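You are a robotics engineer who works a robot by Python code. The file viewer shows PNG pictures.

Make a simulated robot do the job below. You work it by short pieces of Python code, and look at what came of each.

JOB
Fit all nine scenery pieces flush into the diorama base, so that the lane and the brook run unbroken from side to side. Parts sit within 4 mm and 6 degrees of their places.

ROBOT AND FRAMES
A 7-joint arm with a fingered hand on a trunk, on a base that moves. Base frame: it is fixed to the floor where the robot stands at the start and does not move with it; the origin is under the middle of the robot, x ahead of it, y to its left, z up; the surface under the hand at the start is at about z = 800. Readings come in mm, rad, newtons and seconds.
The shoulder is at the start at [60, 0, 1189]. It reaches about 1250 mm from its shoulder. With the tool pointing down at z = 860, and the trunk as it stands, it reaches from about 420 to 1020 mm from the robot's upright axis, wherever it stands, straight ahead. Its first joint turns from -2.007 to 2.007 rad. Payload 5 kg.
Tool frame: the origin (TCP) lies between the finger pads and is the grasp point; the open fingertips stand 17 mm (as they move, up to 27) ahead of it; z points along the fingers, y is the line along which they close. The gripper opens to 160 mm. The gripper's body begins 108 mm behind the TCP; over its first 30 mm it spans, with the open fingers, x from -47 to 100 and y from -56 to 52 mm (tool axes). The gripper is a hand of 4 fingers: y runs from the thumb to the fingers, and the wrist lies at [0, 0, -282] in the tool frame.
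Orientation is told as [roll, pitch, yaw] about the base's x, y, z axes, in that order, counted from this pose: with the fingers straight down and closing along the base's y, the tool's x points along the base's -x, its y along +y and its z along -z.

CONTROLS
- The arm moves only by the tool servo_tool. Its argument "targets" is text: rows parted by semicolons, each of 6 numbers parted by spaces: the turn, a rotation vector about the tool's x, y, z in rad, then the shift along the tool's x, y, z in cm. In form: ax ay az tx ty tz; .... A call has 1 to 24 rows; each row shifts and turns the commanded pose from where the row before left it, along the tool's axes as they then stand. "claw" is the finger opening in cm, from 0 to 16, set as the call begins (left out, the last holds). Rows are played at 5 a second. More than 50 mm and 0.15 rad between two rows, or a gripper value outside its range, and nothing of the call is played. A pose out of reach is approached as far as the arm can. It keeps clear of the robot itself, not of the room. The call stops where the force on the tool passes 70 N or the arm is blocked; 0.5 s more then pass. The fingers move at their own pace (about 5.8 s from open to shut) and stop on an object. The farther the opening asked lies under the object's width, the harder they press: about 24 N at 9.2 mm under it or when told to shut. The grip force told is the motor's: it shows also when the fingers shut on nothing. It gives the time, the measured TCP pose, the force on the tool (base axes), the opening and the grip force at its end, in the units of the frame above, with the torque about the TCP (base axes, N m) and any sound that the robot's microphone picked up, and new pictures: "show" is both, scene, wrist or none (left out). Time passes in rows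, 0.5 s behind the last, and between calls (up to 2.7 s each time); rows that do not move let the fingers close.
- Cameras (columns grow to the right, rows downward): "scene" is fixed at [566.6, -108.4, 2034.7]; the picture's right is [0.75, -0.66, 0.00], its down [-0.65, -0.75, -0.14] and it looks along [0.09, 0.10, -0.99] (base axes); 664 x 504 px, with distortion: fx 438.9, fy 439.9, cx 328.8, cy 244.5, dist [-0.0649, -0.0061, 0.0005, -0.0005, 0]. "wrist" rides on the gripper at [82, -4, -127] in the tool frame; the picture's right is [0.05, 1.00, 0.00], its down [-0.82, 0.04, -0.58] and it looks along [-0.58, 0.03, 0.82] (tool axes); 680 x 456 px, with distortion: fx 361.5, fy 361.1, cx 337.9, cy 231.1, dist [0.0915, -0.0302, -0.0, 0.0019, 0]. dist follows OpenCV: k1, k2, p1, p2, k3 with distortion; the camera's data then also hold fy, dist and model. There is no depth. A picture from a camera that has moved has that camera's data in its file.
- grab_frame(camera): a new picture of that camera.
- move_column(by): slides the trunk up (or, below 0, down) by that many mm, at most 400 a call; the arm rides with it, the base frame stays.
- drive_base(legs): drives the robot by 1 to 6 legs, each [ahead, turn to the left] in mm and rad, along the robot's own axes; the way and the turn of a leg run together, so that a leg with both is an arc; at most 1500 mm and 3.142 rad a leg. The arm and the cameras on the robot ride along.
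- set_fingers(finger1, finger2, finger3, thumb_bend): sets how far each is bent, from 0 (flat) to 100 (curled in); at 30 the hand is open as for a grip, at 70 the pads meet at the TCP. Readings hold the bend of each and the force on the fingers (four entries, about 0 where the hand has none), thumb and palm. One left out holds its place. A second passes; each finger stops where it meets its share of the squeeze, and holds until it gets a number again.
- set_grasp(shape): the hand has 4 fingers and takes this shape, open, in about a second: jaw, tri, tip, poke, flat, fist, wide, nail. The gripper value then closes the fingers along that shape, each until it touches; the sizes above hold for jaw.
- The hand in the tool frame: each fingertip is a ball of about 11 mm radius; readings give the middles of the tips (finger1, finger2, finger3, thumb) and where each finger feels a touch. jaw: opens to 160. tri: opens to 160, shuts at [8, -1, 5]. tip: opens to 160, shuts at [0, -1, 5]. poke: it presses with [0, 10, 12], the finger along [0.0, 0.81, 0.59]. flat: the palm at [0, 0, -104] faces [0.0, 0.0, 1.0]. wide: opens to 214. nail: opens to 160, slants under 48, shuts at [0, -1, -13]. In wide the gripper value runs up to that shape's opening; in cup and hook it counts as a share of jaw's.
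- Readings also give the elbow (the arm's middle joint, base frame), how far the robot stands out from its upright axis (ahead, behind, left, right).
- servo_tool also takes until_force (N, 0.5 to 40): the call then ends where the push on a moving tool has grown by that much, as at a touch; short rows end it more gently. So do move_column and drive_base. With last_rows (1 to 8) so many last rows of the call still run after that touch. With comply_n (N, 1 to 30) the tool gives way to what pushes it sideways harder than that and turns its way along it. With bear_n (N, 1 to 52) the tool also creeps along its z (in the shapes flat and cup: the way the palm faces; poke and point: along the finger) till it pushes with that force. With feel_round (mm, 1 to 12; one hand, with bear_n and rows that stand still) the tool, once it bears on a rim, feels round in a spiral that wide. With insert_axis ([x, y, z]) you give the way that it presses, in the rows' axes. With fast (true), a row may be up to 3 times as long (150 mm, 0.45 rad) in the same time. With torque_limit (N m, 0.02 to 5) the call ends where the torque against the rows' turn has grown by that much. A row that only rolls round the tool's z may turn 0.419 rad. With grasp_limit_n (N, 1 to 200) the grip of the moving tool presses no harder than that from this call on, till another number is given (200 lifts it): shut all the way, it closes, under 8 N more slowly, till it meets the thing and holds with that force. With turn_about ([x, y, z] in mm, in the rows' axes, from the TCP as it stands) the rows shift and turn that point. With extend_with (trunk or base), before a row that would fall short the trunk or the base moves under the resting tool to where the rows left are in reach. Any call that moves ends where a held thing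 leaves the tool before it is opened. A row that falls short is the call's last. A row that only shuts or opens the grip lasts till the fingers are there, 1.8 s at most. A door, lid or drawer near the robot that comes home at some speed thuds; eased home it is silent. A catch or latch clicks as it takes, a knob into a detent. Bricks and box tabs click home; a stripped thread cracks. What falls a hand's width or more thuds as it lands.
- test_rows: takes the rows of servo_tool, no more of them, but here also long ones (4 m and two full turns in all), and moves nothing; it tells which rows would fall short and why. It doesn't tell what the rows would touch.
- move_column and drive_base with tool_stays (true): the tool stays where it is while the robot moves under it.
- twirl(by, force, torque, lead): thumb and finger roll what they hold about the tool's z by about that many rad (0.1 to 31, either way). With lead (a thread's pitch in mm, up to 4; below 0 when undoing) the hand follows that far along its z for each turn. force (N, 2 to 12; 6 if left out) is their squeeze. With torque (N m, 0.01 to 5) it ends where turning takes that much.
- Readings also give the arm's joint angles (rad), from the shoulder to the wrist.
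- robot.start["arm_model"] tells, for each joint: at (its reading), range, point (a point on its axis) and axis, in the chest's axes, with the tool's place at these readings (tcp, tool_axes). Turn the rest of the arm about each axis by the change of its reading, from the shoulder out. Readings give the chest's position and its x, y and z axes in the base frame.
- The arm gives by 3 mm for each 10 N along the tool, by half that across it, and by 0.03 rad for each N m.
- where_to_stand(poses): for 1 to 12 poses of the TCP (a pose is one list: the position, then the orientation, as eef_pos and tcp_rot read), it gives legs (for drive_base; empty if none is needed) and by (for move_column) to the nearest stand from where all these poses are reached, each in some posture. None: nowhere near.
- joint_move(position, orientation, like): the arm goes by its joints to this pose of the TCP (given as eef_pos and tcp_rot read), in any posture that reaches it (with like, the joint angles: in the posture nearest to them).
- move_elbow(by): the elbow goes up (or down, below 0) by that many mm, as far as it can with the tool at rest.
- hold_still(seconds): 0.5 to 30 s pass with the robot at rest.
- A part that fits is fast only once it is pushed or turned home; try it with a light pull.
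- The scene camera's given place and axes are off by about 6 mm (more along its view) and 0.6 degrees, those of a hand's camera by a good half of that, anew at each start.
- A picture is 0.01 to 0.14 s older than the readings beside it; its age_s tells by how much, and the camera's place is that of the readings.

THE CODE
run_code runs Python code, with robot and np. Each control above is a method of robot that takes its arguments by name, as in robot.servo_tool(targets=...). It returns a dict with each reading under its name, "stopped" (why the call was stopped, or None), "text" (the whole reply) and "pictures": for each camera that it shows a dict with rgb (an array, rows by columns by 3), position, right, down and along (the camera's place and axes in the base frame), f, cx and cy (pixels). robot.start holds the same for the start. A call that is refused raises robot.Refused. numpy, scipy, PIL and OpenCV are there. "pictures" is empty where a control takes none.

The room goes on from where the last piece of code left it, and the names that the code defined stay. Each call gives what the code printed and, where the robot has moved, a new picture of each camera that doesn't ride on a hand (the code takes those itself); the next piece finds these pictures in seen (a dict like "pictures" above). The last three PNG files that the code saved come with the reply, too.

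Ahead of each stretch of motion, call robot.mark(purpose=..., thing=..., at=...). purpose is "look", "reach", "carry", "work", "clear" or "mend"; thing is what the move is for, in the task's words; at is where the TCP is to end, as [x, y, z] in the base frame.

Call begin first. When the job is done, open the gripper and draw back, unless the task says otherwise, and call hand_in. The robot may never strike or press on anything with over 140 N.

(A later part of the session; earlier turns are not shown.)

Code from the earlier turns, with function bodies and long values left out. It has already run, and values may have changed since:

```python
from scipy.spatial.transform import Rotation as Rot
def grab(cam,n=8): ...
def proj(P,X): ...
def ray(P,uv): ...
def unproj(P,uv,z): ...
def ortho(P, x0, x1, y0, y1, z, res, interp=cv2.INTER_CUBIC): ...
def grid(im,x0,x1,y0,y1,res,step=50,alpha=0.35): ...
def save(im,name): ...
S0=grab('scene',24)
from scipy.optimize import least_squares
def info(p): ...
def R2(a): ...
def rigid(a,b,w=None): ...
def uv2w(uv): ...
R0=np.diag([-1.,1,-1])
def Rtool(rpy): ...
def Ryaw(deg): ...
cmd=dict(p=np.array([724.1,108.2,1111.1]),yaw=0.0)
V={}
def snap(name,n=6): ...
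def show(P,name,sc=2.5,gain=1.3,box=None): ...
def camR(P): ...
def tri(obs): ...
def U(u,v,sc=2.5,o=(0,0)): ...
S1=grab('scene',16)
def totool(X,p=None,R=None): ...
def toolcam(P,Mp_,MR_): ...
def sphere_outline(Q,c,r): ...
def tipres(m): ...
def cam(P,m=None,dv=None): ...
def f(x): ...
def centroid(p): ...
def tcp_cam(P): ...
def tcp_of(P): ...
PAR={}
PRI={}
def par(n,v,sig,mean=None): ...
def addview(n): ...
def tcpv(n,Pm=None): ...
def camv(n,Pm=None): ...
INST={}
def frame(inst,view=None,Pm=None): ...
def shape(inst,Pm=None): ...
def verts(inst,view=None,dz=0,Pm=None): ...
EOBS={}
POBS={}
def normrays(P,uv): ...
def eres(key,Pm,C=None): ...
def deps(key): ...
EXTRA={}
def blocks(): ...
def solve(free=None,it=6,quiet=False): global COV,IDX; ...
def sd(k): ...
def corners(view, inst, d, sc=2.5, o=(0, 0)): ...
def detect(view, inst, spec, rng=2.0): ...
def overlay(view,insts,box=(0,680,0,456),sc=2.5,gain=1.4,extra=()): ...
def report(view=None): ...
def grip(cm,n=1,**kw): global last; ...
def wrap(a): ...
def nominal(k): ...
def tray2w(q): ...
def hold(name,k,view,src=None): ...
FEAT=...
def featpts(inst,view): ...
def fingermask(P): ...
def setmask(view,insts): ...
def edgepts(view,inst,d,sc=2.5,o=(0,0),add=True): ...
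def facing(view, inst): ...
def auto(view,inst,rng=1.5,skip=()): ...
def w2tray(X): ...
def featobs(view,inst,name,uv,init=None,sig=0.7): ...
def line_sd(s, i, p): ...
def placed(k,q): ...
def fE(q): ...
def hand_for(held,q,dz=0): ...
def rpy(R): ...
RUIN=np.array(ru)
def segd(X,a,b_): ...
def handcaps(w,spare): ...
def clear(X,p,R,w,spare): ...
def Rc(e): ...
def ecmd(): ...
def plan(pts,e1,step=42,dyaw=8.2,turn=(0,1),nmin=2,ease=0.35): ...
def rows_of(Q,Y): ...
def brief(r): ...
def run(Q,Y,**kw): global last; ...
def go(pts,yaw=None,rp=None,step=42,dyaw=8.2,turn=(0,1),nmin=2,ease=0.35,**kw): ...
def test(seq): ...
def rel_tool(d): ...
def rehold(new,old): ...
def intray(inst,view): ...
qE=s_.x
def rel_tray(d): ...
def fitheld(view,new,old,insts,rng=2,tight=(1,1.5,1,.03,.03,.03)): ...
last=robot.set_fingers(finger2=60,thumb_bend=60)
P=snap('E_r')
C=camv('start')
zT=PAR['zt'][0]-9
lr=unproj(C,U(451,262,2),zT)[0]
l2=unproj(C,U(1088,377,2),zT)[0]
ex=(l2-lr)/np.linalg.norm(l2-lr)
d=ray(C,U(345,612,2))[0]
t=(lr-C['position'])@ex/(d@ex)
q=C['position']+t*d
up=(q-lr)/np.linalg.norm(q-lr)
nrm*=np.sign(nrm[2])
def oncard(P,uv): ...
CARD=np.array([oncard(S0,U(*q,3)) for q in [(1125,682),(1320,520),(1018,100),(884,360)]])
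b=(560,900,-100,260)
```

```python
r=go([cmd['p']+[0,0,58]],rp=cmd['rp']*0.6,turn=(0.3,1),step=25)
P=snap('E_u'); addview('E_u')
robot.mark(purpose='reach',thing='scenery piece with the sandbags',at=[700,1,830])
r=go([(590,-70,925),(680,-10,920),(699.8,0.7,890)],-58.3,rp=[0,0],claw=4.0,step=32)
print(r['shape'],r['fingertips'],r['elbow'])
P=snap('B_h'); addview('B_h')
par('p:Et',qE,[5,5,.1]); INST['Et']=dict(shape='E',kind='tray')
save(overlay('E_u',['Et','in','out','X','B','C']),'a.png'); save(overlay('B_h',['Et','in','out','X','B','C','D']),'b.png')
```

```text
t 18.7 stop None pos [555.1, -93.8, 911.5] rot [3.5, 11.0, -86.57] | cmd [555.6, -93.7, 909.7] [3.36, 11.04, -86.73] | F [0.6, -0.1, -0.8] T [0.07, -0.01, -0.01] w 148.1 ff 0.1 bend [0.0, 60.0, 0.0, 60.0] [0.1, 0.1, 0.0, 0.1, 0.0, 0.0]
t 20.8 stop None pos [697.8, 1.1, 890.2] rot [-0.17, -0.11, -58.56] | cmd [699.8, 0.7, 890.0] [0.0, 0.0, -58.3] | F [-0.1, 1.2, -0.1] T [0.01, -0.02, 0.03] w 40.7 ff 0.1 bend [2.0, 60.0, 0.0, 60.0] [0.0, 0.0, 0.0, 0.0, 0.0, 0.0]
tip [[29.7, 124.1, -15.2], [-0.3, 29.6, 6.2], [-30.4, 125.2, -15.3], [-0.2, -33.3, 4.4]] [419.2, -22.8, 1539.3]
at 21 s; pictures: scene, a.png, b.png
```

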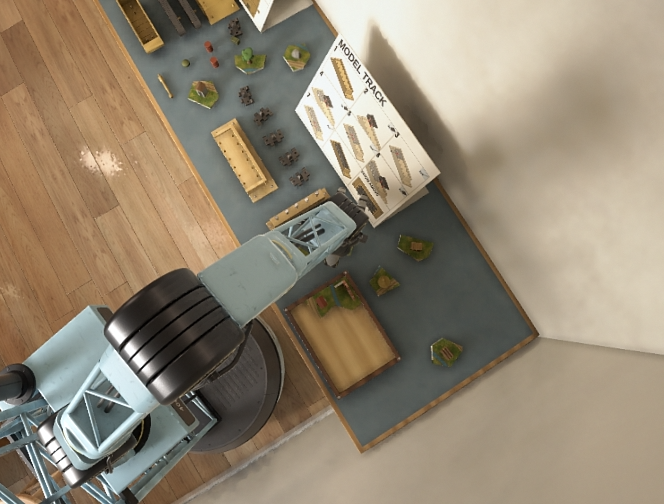

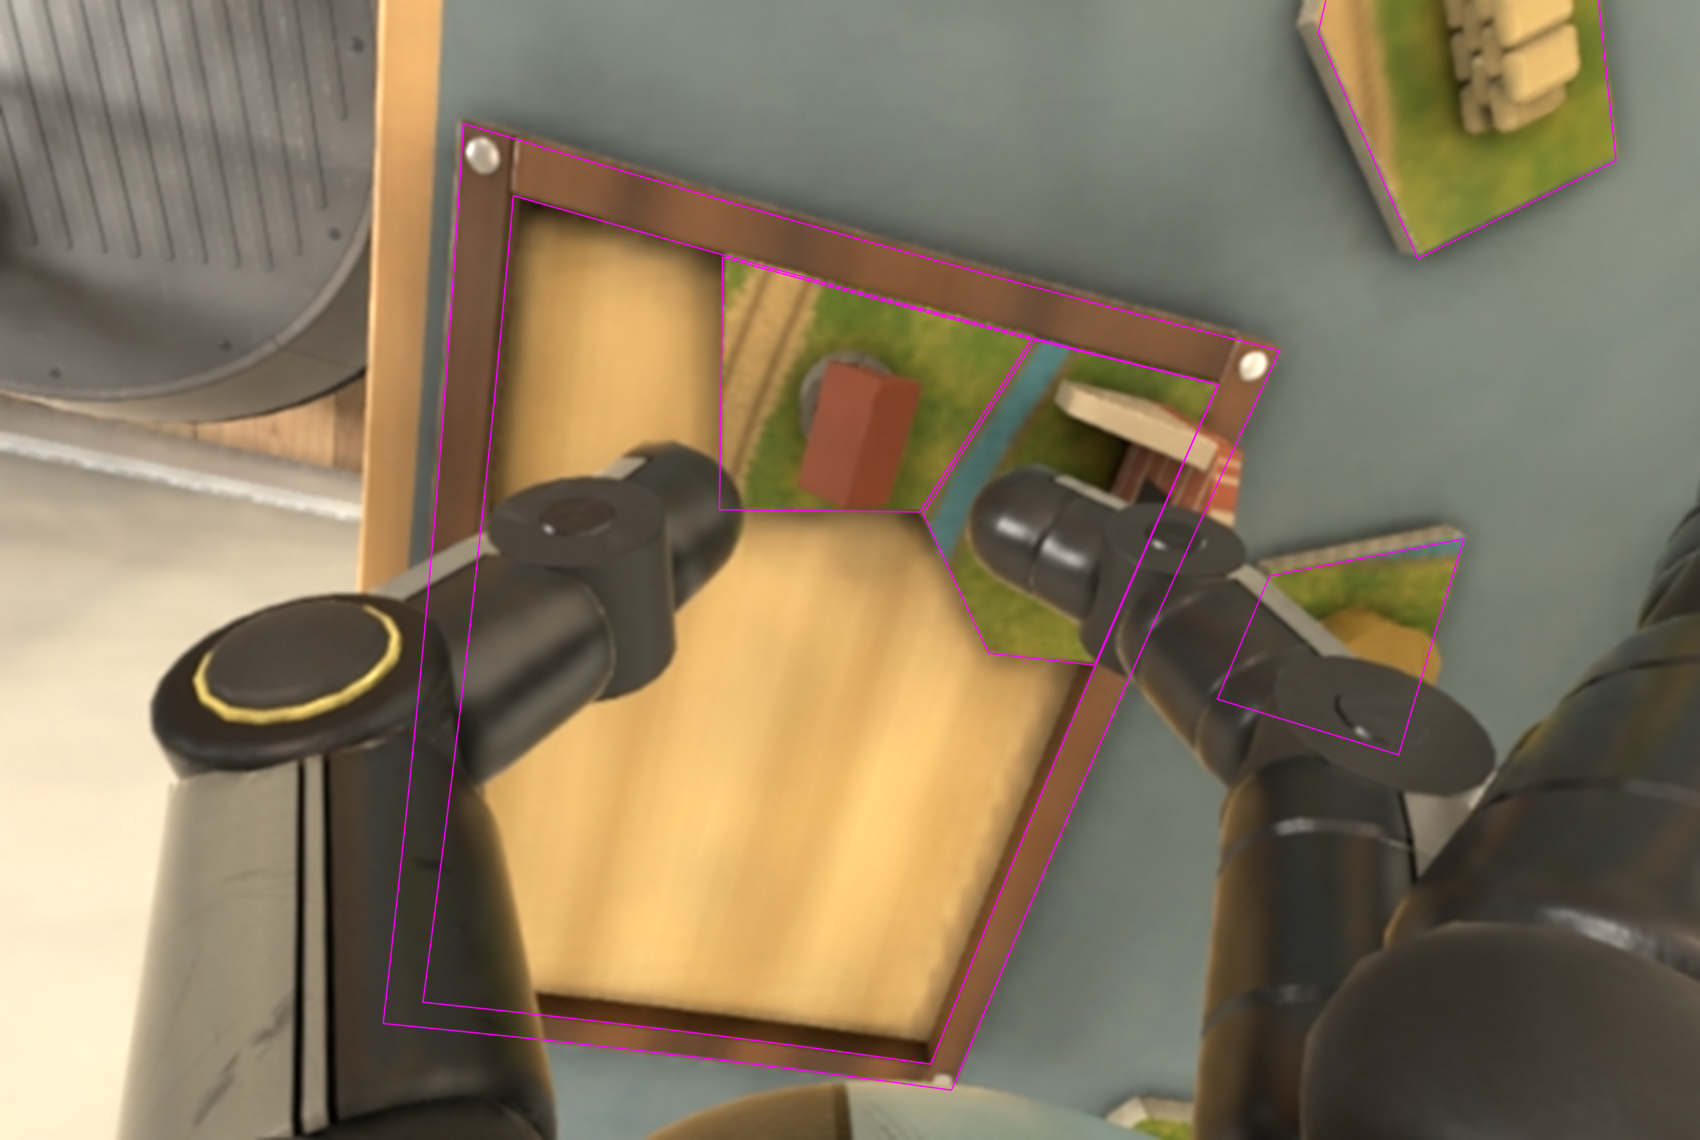

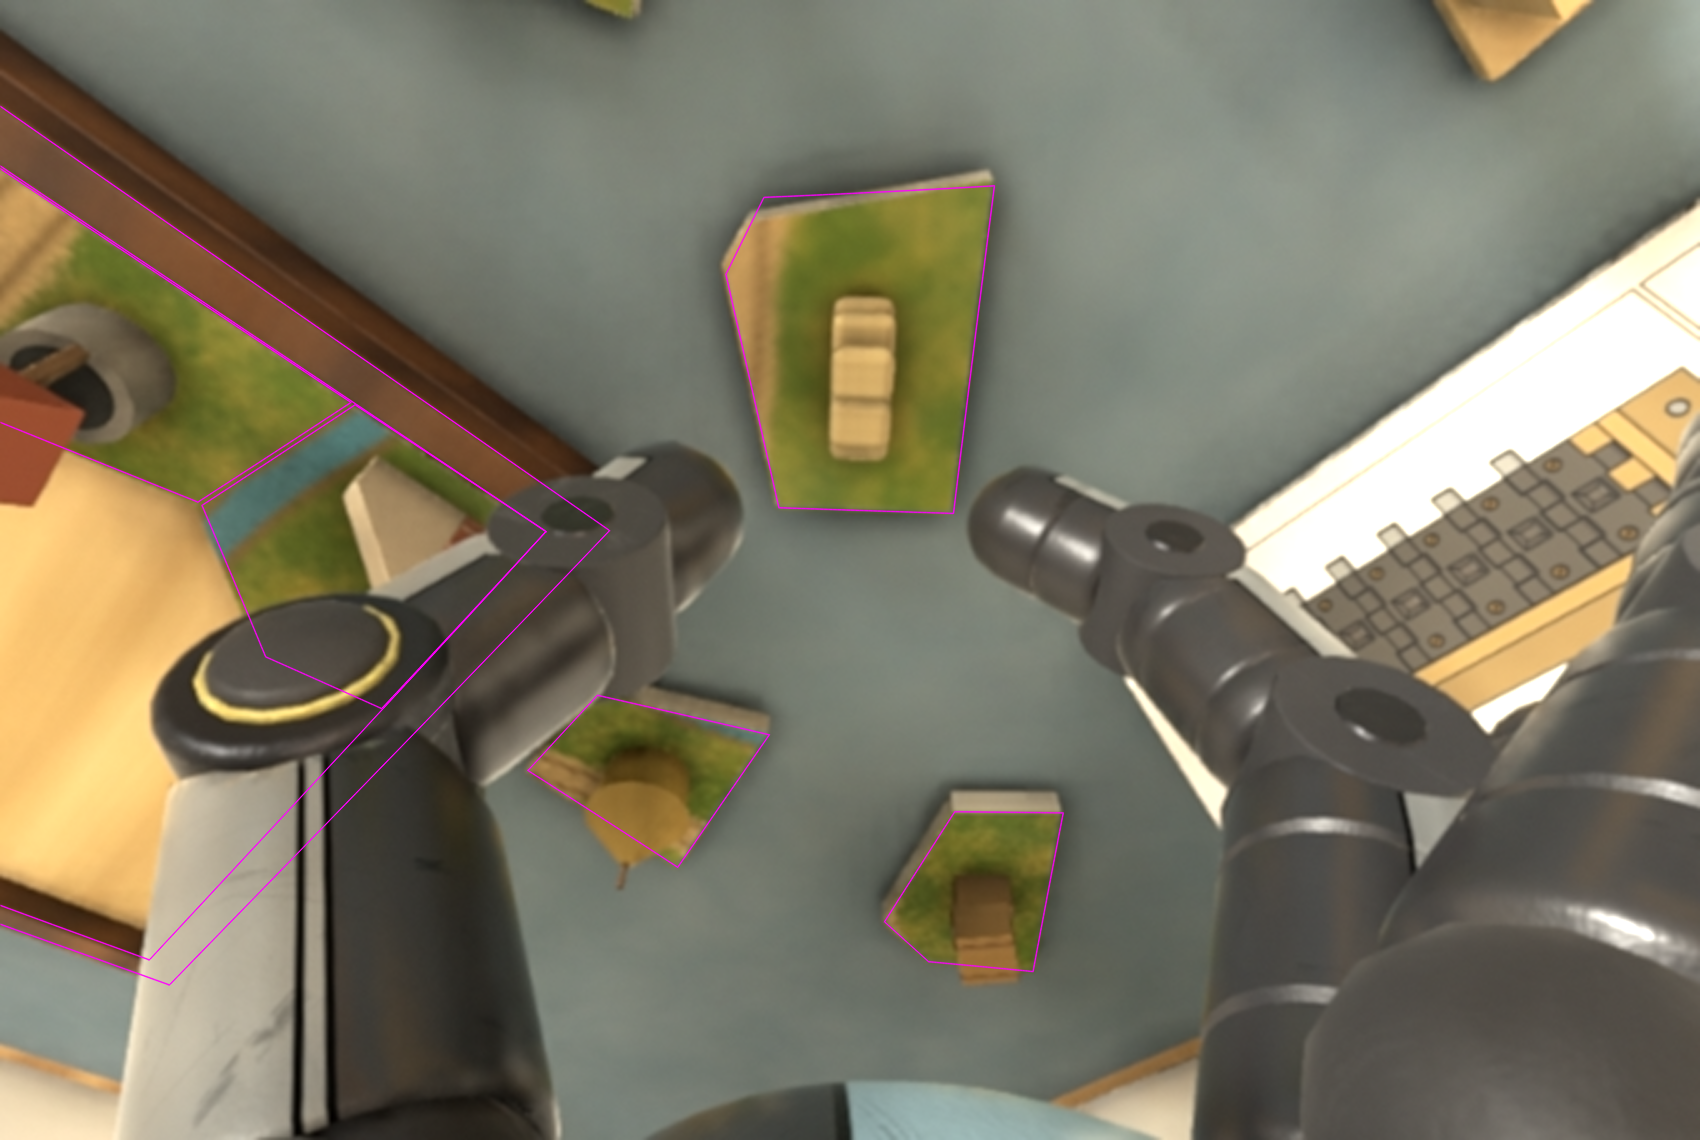

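```python
detect('start','B',{0:0,1:0,2:0},1.5)
corners('B_h','B',{0:(994,184),1:(954,513),2:(779,508),3:(726,272),4:(753,222)}); solve(quiet=True)
setmask('B_h',['B','C','D','Et','X']); setmask('E_u',['B','C','Et','X']); setmask('E_r',['B','C','Et','X'])
POBS[('E_u','screwTL')]=np.array(U(1253,366)); POBS[('E_u','screwBL')]=np.array(U(483,155))
for _ in range(2):
    detect('B_h','B',{0:0,1:0,2:0,3:0,4:0,104:0}); auto('B_h','C'); auto('B_h','D'); detect('B_h','X',{2:0}); detect('B_h','Et',{1:0}); detect('B_h','out',{1:0})
    auto('E_u','B'); auto('E_u','C'); detect('E_u','X',{1:0,2:0}); detect('E_u','Et',{1:0,2:0}); detect('E_u','out',{0:0,1:0,2:0}); detect('E_u','in',{0:[(.4,1)],1:0,3:[(0,.25)]})
    detect('E_r','X',{1:0,2:0},2); detect('E_r','Et',{1:0,2:0},2); detect('E_r','out',{2:[(.7,1)],3:0},2); auto('E_r','B',2)
    solve(it=4)
report(['B_h','E_u','E_r']); print(PAR['dim'],PAR['p:Et'],info(shape('B')))
print('E',placed('E',PAR['p:Et']).round(1).tolist(),'gap to X',line_sd(shape('X'),3,placed('E',PAR['p:Et'])[[0,1]]))
def fB(q):
    s=placed('B',q[:3]); return np.r_[-s[[1,2],1]-0.3,s[[0,1],0]+PAR['dim'][1]-q[3],line_sd(placed('E',PAR['p:Et']),2,s[[2,3]])-q[3]]
s_=least_squares(fB,np.r_[nominal('B'),0]); print(s_.x,s_.fun.round(2)); qB=s_.x[:3]; print(placed('B',qB).round(1))
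def local(view,inst,uv,h):
    p,R=frame(inst,view); return ((unproj(camv(view),uv,p[2]+h)-p)@R)[:,:2].round(1).tolist()
print(centroid(shape('B')))
for h in (4,20,24,28): print(h,local('B_h','B',[U(*q) for q in [(863,297),(862,348),(833,398),(892,399),(860,460)]],h))
save(overlay('B_h',['Et','in','out','X','B','C','D'],(0,480,40,420),4),'a.png')
```

```text
cost 221.6 mount [ 3.6083 -1.1411 -5.092   0.007  -0.0041  0.0015] zt [810.1] th [8.9] zb [823.8]
cost 222.0 mount [ 3.6126 -1.1372 -5.0965  0.007  -0.0041  0.0015] zt [810.1] th [8.9] zb [823.8]
('B_h', 'B') 0:0.06(85) 1:-0.03(42) 2:0.11(58) 4:0.06(53) 104:-0.38(56)
('B_h', 'C') 0:0.06(28) 1:-0.15(10) 3:0.01(13)
('B_h', 'D') 0:0.03(37) 2:0.16(12) 3:0.03(29) 4:0.04(24)
('B_h', 'X') 2:-0.07(27)
('B_h', 'Et') 1:0.03(23)
('B_h', 'out') 1:0.04(37)
('E_u', 'B') 0:-0.05(11) 1:0.08(55) 2:-0.04(60)
('E_u', 'C') 0:-0.08(22) 3:-0.09(48)
('E_u', 'X') 1:0.14(24) 2:-0.26(35)
('E_u', 'Et') 1:0.01(21) 2:0.13(47)
('E_u', 'out') 0:-0.03(142) 1:-0.10(84) 2:0.06(83)
('E_u', 'in') 0:0.11(116) 1:-0.05(106) 3:0.08(37)
('E_r', 'X') 1:-0.01(32) 2:0.03(44)
('E_r', 'Et') 1:-0.03(36) 2:-0.12(35)
('E_r', 'out') 2:0.03(91) 3:-0.01(285)
('E_r', 'B') 1:0.02(40)
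[260.19923309 179.72469754  11.64100852] [-93.48844103 -27.43139945  -0.01600607] v0<79> 83.6 v1<90> 47.7 v2<100> 61.6 v3<135> 16.0 v4<135> 50.7
E [[-51.2, -0.2], [-65.3, -51.7], [-118.9, -64.0], [-130.9, -0.6]] gap to X [0.40760726 0.48256251]
[-152.61598401  -40.74768471    0.00293561    0.61083797] [ 0.06 -0.06  0.08 -0.08 -0.16  0.16]
[[-179.   -84. ]
 [-179.2   -0.4]
 [-131.5   -0.2]
 [-120.3  -60.8]
 [-129.3  -74.1]]
[-0.28138199  0.3189592 ]
4 [[0.2, -18.6], [-0.1, -6.6], [6.5, 6.3], [-8.0, 6.1], [-0.9, 23.2]]
20 [[0.5, -23.9], [0.2, -12.8], [6.3, -0.9], [-7.1, -1.1], [-0.5, 14.7]]
24 [[0.6, -25.3], [0.3, -14.4], [6.3, -2.7], [-6.9, -2.9], [-0.4, 12.5]]
28 [[0.7, -26.6], [0.4, -16.0], [6.2, -4.5], [-6.6, -4.7], [-0.3, 10.4]]
at 21 s; pictures: a.png
```

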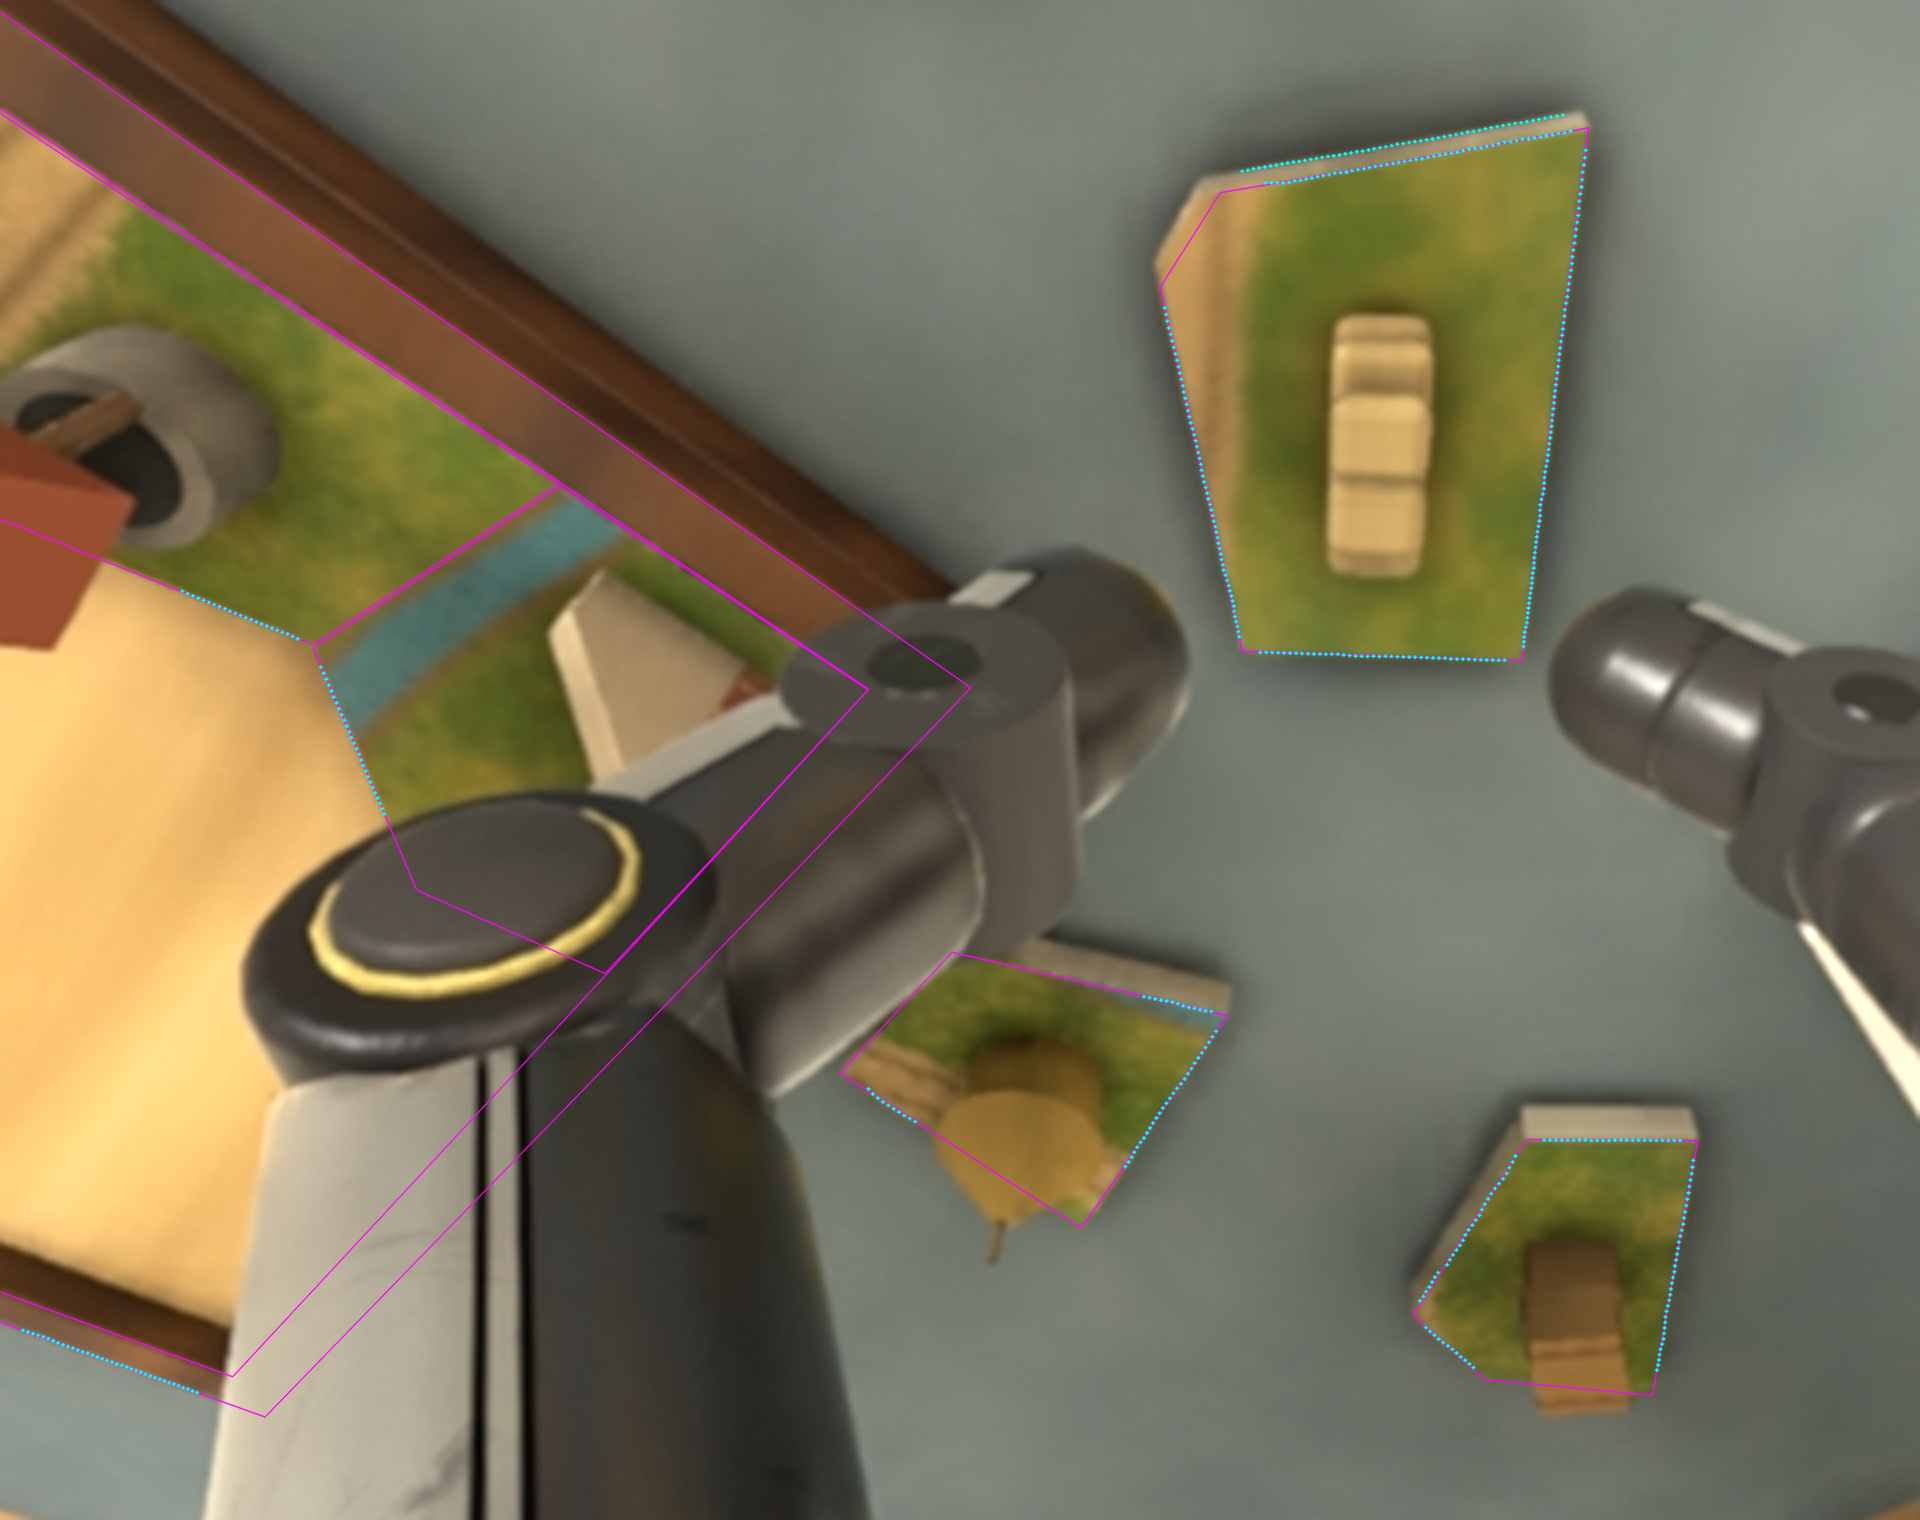

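```python
detect('B_h','B',{0:0,1:0,2:0,103:0,4:0,104:0},2); m_=V['E_u'].pop('mask'); detect('E_u','B',{0:[(.5,1)],1:0,2:0,3:0,102:0,103:0},2); V['E_p'].pop('mask'); detect('E_p','B',{1:0,2:0,3:0,102:0,103:0},2); solve(it=3); report(['B_h','E_u','E_p']); print(info(shape('B')))
FEAT['B']=(7.5,19,19)
def fcen(k): return centroid(verts(k)[:,:2])
c=fcen('B'); yaw=np.degrees(PAR['p:B'][2]-qB[2])+90; print(c,yaw)
r=go([(c[0],c[1]-0.4,828.3)],yaw,step=14,claw=2.6,ease=0.45)
P=snap('B_l'); addview('B_l'); setmask('B_l',['B','C','D','Et','X'])
for g_ in (3,1.5):
    for k in 'BCD': auto('B_l',k,g_)
    solve(['v:B_l'],quiet=True)
def intool(k,view): p,R=tcpv(view); return ((np.r_[fcen(k),PAR['zt']]-p)@R).round(2)
report(['B_l']); print(intool('B','B_l')); save(overlay('B_l',['Et','in','out','X','B','C','D']),'a.png')
```

```text
cost 226.5 mount [ 3.6198 -1.1435 -5.1032  0.007  -0.0041  0.0014] zt [810.1] th [8.6] zb [823.8]
('E_p', 'B') 1:-0.08(52) 2:-0.10(65) 102:0.42(65)
('E_p', 'out') 2:-0.06(90) 3:-0.17(262)
('E_p', 'in') 0:0.19(81) 3:0.18(48)
('E_p', 'X') 1:-0.02(30) 2:0.27(37)
('E_p', 'Eh2') 0:0.01(28) 1:-0.11(22) 2:0.02(35) 3:-0.52(104)
('E_p', 'C') 3:0.12(36)
('B_h', 'B') 0:0.05(85) 1:-0.03(42) 2:0.10(58) 4:0.07(53) 104:-0.48(56)
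('B_h', 'C') 0:0.06(28) 1:-0.16(10) 3:0.01(13)
('B_h', 'D') 0:0.03(37) 2:0.16(12) 3:0.04(29) 4:0.05(24)
('B_h', 'X') 2:-0.07(27)
('B_h', 'Et') 1:0.04(23)
('B_h', 'out') 1:0.05(37)
('E_u', 'B') 0:-0.03(40) 1:0.09(55) 2:-0.05(60) 102:0.43(58)
('E_u', 'C') 0:-0.08(22) 3:-0.10(48)
('E_u', 'X') 1:0.13(24) 2:-0.29(35)
('E_u', 'Et') 1:0.00(21) 2:0.12(47)
('E_u', 'out') 0:-0.02(142) 1:-0.11(84) 2:0.08(83)
('E_u', 'in') 0:0.12(116) 1:-0.06(106) 3:0.10(37)
v0<79> 83.7 v1<90> 47.7 v2<100> 61.6 v3<135> 16.0 v4<135> 50.8
[700.64526413   0.28012271] -57.60067361892874
t 22.9 stop None pos [701.8, -0.9, 828.3] rot [-0.29, -0.06, -57.41] | cmd [700.6, -0.1, 828.3] [0.0, 0.0, -57.6] | F [-0.1, -0.4, 3.3] T [0.0, 0.01, 0.01] w 27.6 ff 0.0 bend [3.0, 64.0, 1.0, 63.0] [0.1, 1.2, 0.0, 0.1, 1.9, 0.0]
('B_l', 'B') 0:0.10(61) 1:-0.03(55) 2:0.07(17) 4:0.00(79)
('B_l', 'C') 0:0.05(34)
('B_l', 'D') 0:0.08(32) 3:0.25(27)
[ 1.35 -0.82 18.26]
at 23 s; pictures: scene, a.png
```

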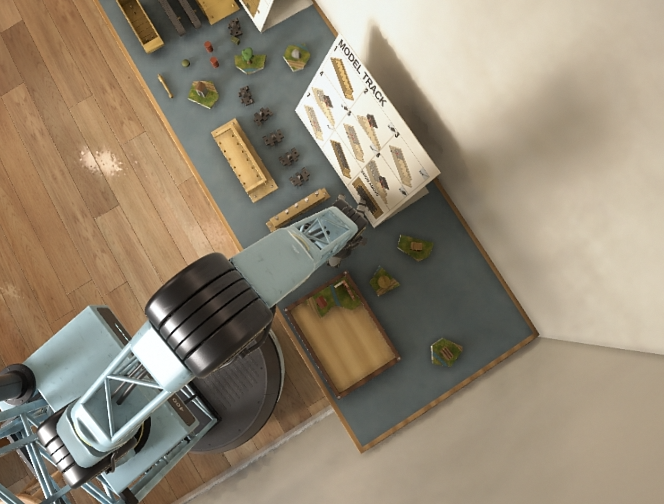

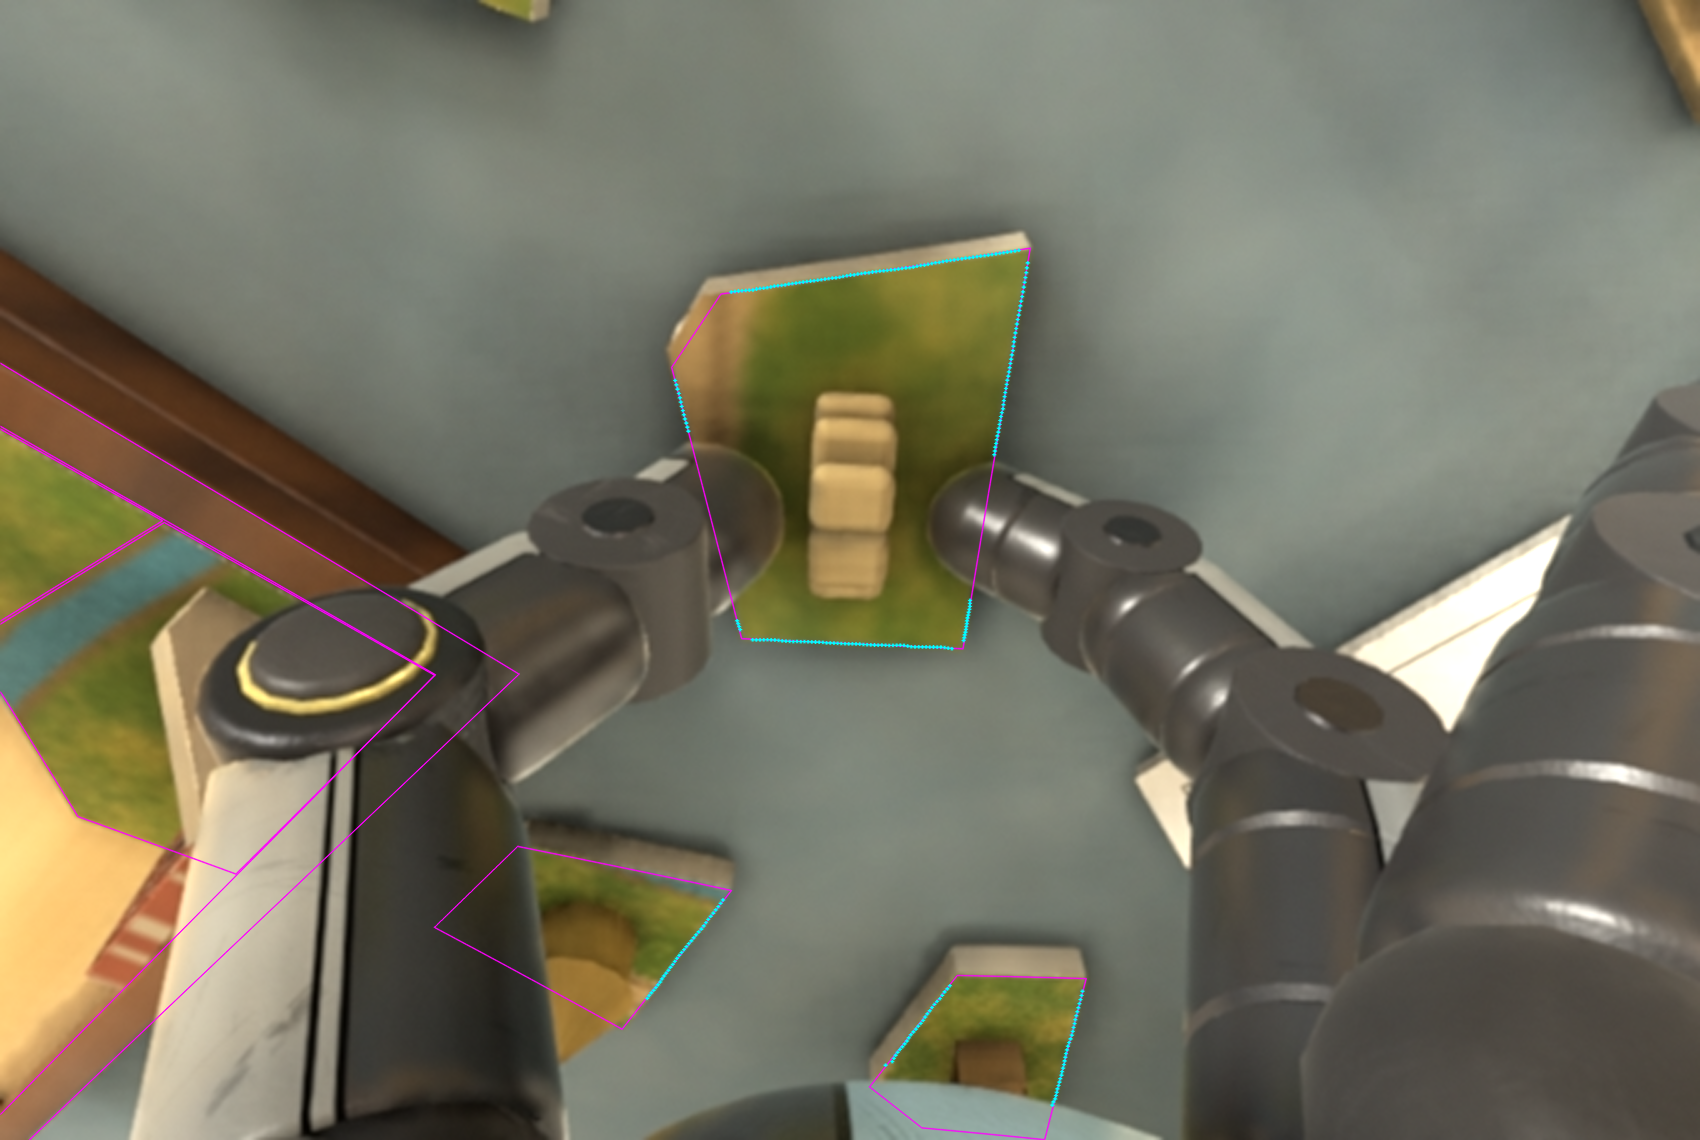

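```python
p=cmd['p']+[0,0,1.0]; r=run(np.array([cmd['p']]+[p]*4),np.array([ecmd()]*5),claw=0.6,grasp_limit_n=8)
print([l for l in r['text'].split('\n') if l.startswith(('touch','mean','fingertips'))])
P=snap('B_g'); addview('B_g'); setmask('B_g',['B','C','D','Et','X']); show(V['B_l'],'b.png',12,1.3,(250,330,90,170))
save(overlay('B_g',['Et','in','out','X','B','C','D']),'a.png')
```

```text
t 25.0 stop None pos [701.8, -0.8, 828.6] rot [-0.4, 0.0, -57.58] | cmd [700.6, -0.1, 829.3] [0.0, 0.0, -57.6] | F [0.7, -0.5, -0.6] T [0.01, 0.03, 0.0] w 11.7 ff 8.5 bend [19.0, 68.0, 23.0, 67.0] [0.0, 6.8, 0.1, 0.0, 7.1, 0.0]
['mean force: [-0.21, -0.22, 0.16]', 'fingertips: [[30.1, 103.5, 0.9], [0.6, 14.9, 6.0], [-29.9, 99.0, 3.0], [0.1, -18.5, 2.9]]', 'touch: [-, [0.0, 7.1, 5.8], -, [0.4, -8.2, 4.6]]']
at 25 s; pictures: scene, b.png, a.png
```

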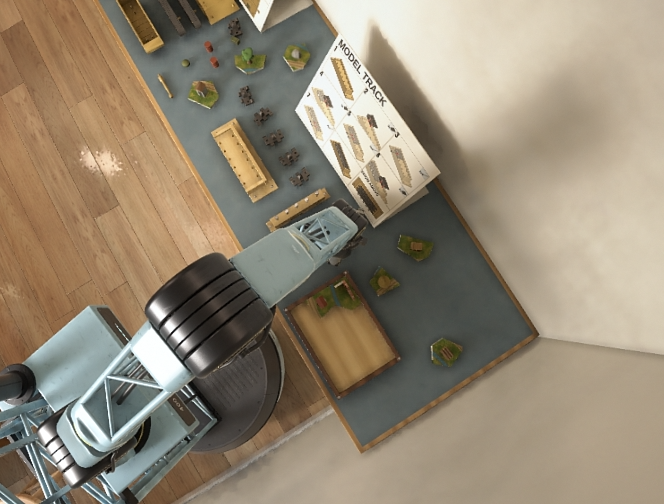

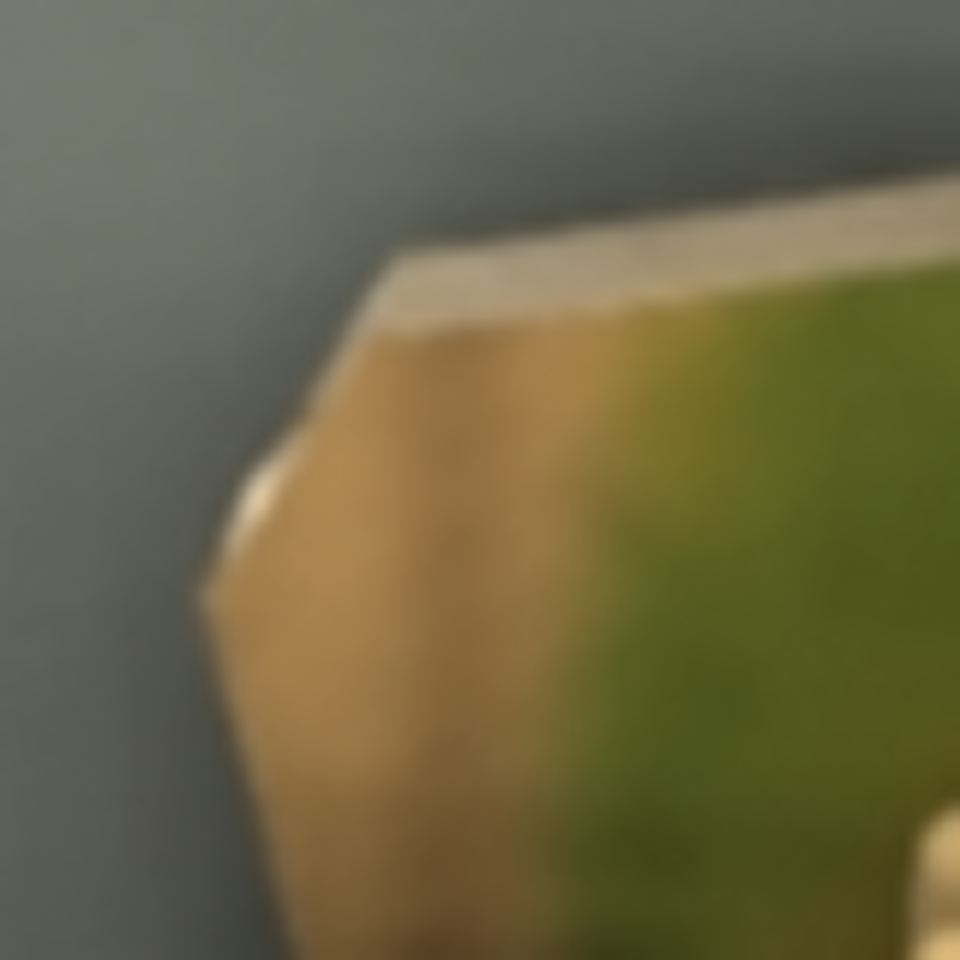

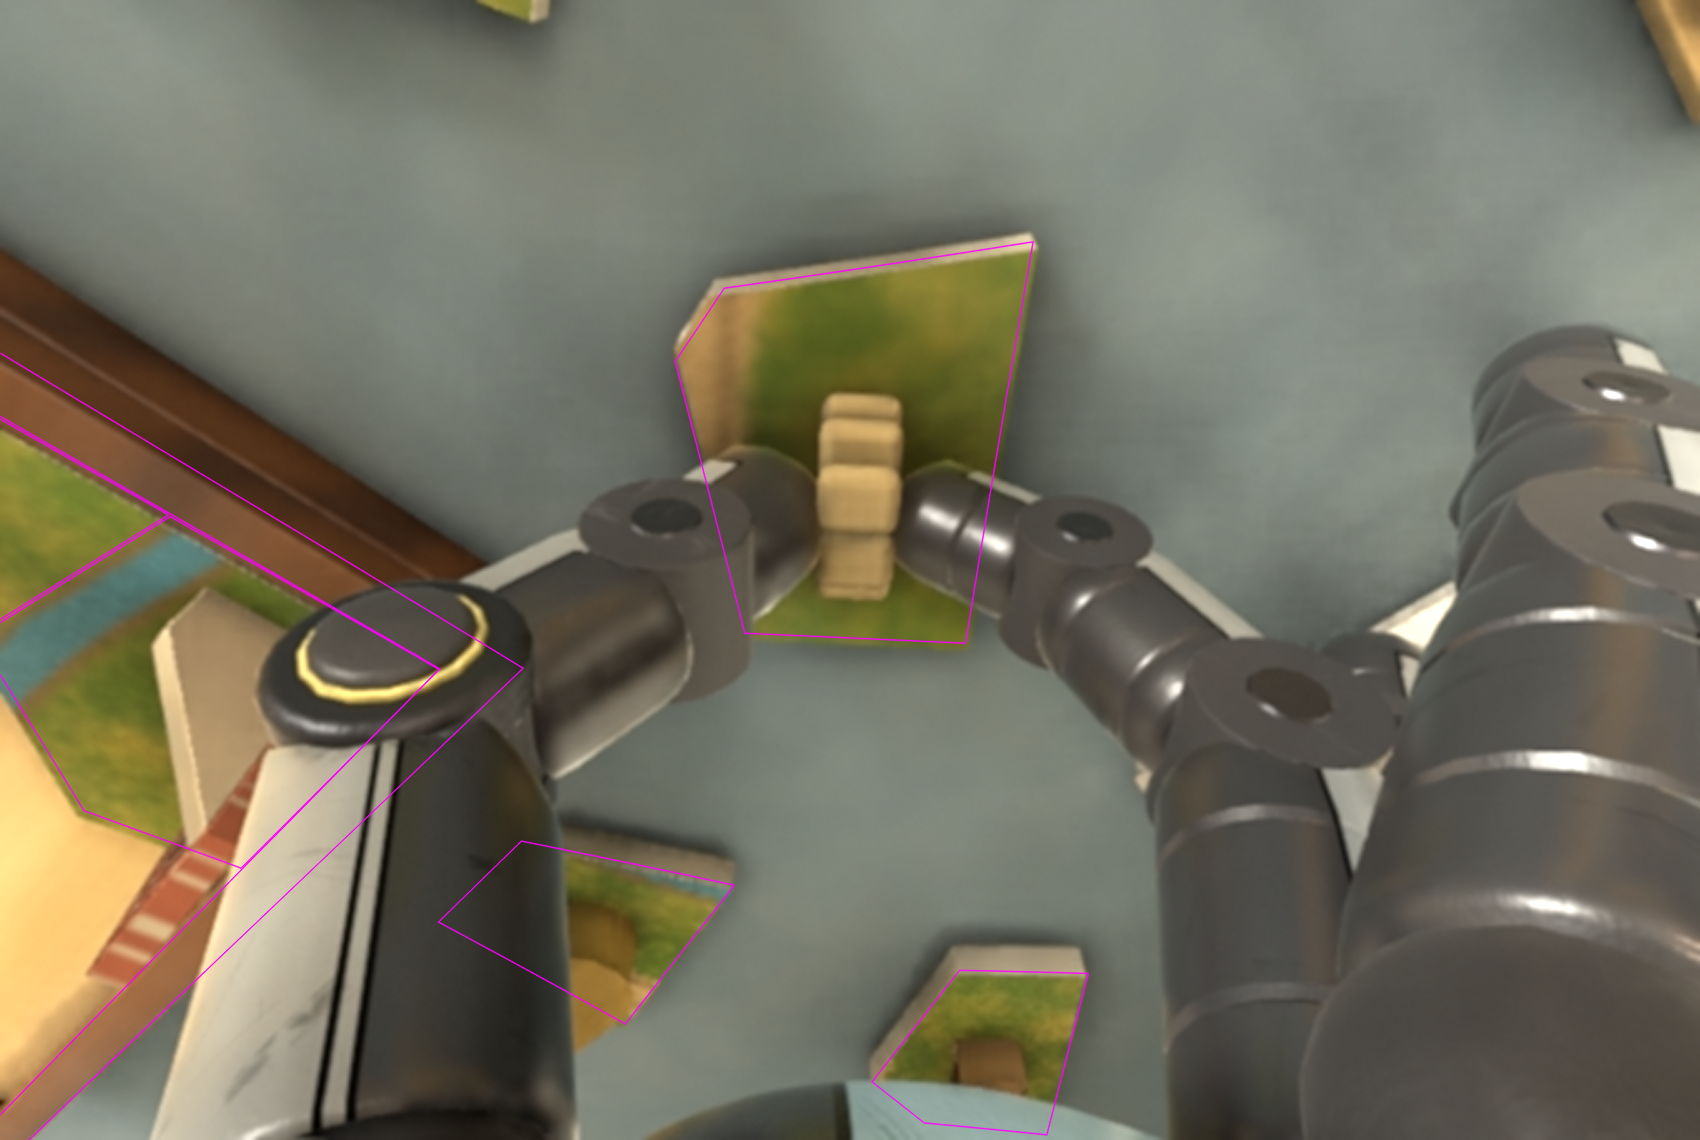

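```python
edgepts('B_l','B',{3:[(372,335),(205,595)]},12,(250,90)); EOBS[('B_l','B')]['w'][:-2]=0.7; solve(['s:B','v:B_l'],quiet=True); auto('B_l','B'); auto('B_h','B'); solve(['s:B','v:B_l'],quiet=True); print(info(shape('B')))
def cloud(inst):
    if inst=='X': pX,RX=frame('X'); return pX+RUIN@RX.T
    Z=featpts(inst,None).reshape(3,16,3); t=np.linspace(0,1,8)[:,None,None]
    return np.vstack([(Z[0]+t*(Z[1]-Z[0])).reshape(-1,3),(Z[1]+t*(Z[2]-Z[1])).reshape(-1,3),Z[2].mean(0)[None]])
def heldR(h): return R0@Rot.from_rotvec([h[3],h[4],0]).as_matrix()@Rot.from_rotvec([0,0,h[5]]).as_matrix()
def pathclear(Q,Y,insts,w,held=None,spares=((123,-13),(94,4.5))):
    t=np.linspace(0,len(Q)-1,3*len(Q)); Qi=np.stack([np.interp(t,np.arange(len(Q)),Q[:,i]) for i in range(3)],1); Yi=np.stack([np.interp(t,np.arange(len(Q)),Y[:,i]) for i in range(3)],1); out={}
    for i in insts:
        X=cloud(i); best=(999,)
        for j,(q,y) in enumerate(zip(Qi,Yi)):
            R=Rc(y)
            for sp in spares:
                for n,d in clear(X,q,R,w,sp).items(): best=min(best,(float(d),n,round(t[j],1)))
            if held:
                h=PAR['p:'+held]; L=(X-(q+R@h[:3]))@(R@heldR(h)); s=shape(held); d2=np.max([line_sd(s,e,L[:,:2]) for e in range(len(s))],0)
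                best=min(best,(round(float(np.maximum(d2,np.maximum(-9-L[:,2],L[:,2])).min()),1),'tile',round(t[j],1)))
        out[i]=(best[0],best[1],float(best[2]))
    print('rows',len(Q)-1,out); return min(v[0] for v in out.values())
for k in 'CD': auto('B_g',k,3)
detect('B_g','X',{1:0,2:0},3); solve(['v:B_g'],quiet=True); hold('Bh','B','B_g'); setmask('B_g',['Bh','C','D','Et','X'])
PRI['p:Bh'][1][3:5]=.01
for g_ in (3,1.5): auto('B_g','Bh',g_); solve(['p:Bh'],quiet=True)
print(PAR['p:Bh'][:3],np.degrees(PAR['p:Bh'][3:]))
qB=least_squares(fB,np.r_[nominal('B'),0]).x[:3]
p,R=hand_for('Bh',qB+[1.1,-11,0],14); e=rpy(R); e[:2]=0; print(p,e)
Q,Y=plan([cmd['p']+[0,0,85],(610,-40,922),(p[0]-4,p[1],915),p],e,step=30,turn=(0.12,0.86),ease=0.25)
assert pathclear(Q,Y,['X','Et','A'],12,'Bh')>2
robot.mark(purpose='carry',thing='scenery piece with the sandbags',at=[float(v) for v in hand_for('Bh',qB)[0]])
r=run(Q,Y)
P=snap('B_p'); addview('B_p'); save(overlay('B_p',['Bh','Et','in','out','X','A']),'a.png')
```

```text
v0<79> 83.6 v1<90> 47.7 v2<100> 64.5 v3<139> 11.5 v4<132> 54.4
[ 1.62175087  0.03527211 18.12613357] [  0.57227361  -0.01582486 -90.00735064]
[ 497.20160281 -103.95344602  855.94547619] [ 0.          0.         81.10957485]
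rows 26 {'X': (26.5, 'tile', 12.0), 'Et': (9.3, 'tile', 19.8), 'A': (36.4, 'tile', 9.8)}
t 28.1 stop None pos [606.2, -41.7, 922.1] rot [0.06, -0.17, 13.69] | cmd [607.8, -42.5, 920.2] [0.0, 0.0, 13.84] | F [0.0, 0.7, 0.3] T [0.02, 0.03, 0.0] w 11.7 ff 7.5 bend [27.0, 68.0, 27.0, 67.0] [0.0, 6.5, 0.0, 0.1, 7.2, 0.1]
t 31.1 stop None pos [497.7, -102.1, 856.1] rot [0.23, 0.0, 80.9] | cmd [497.2, -104.0, 855.9] [0.0, 0.0, 81.11] | F [-0.8, 0.7, -1.6] T [-0.03, 0.0, 0.04] w 11.7 ff 8.0 bend [27.0, 68.0, 27.0, 67.0] [0.1, 6.6, 0.1, 0.0, 7.2, 0.0]
at 31 s; pictures: scene, a.png
```

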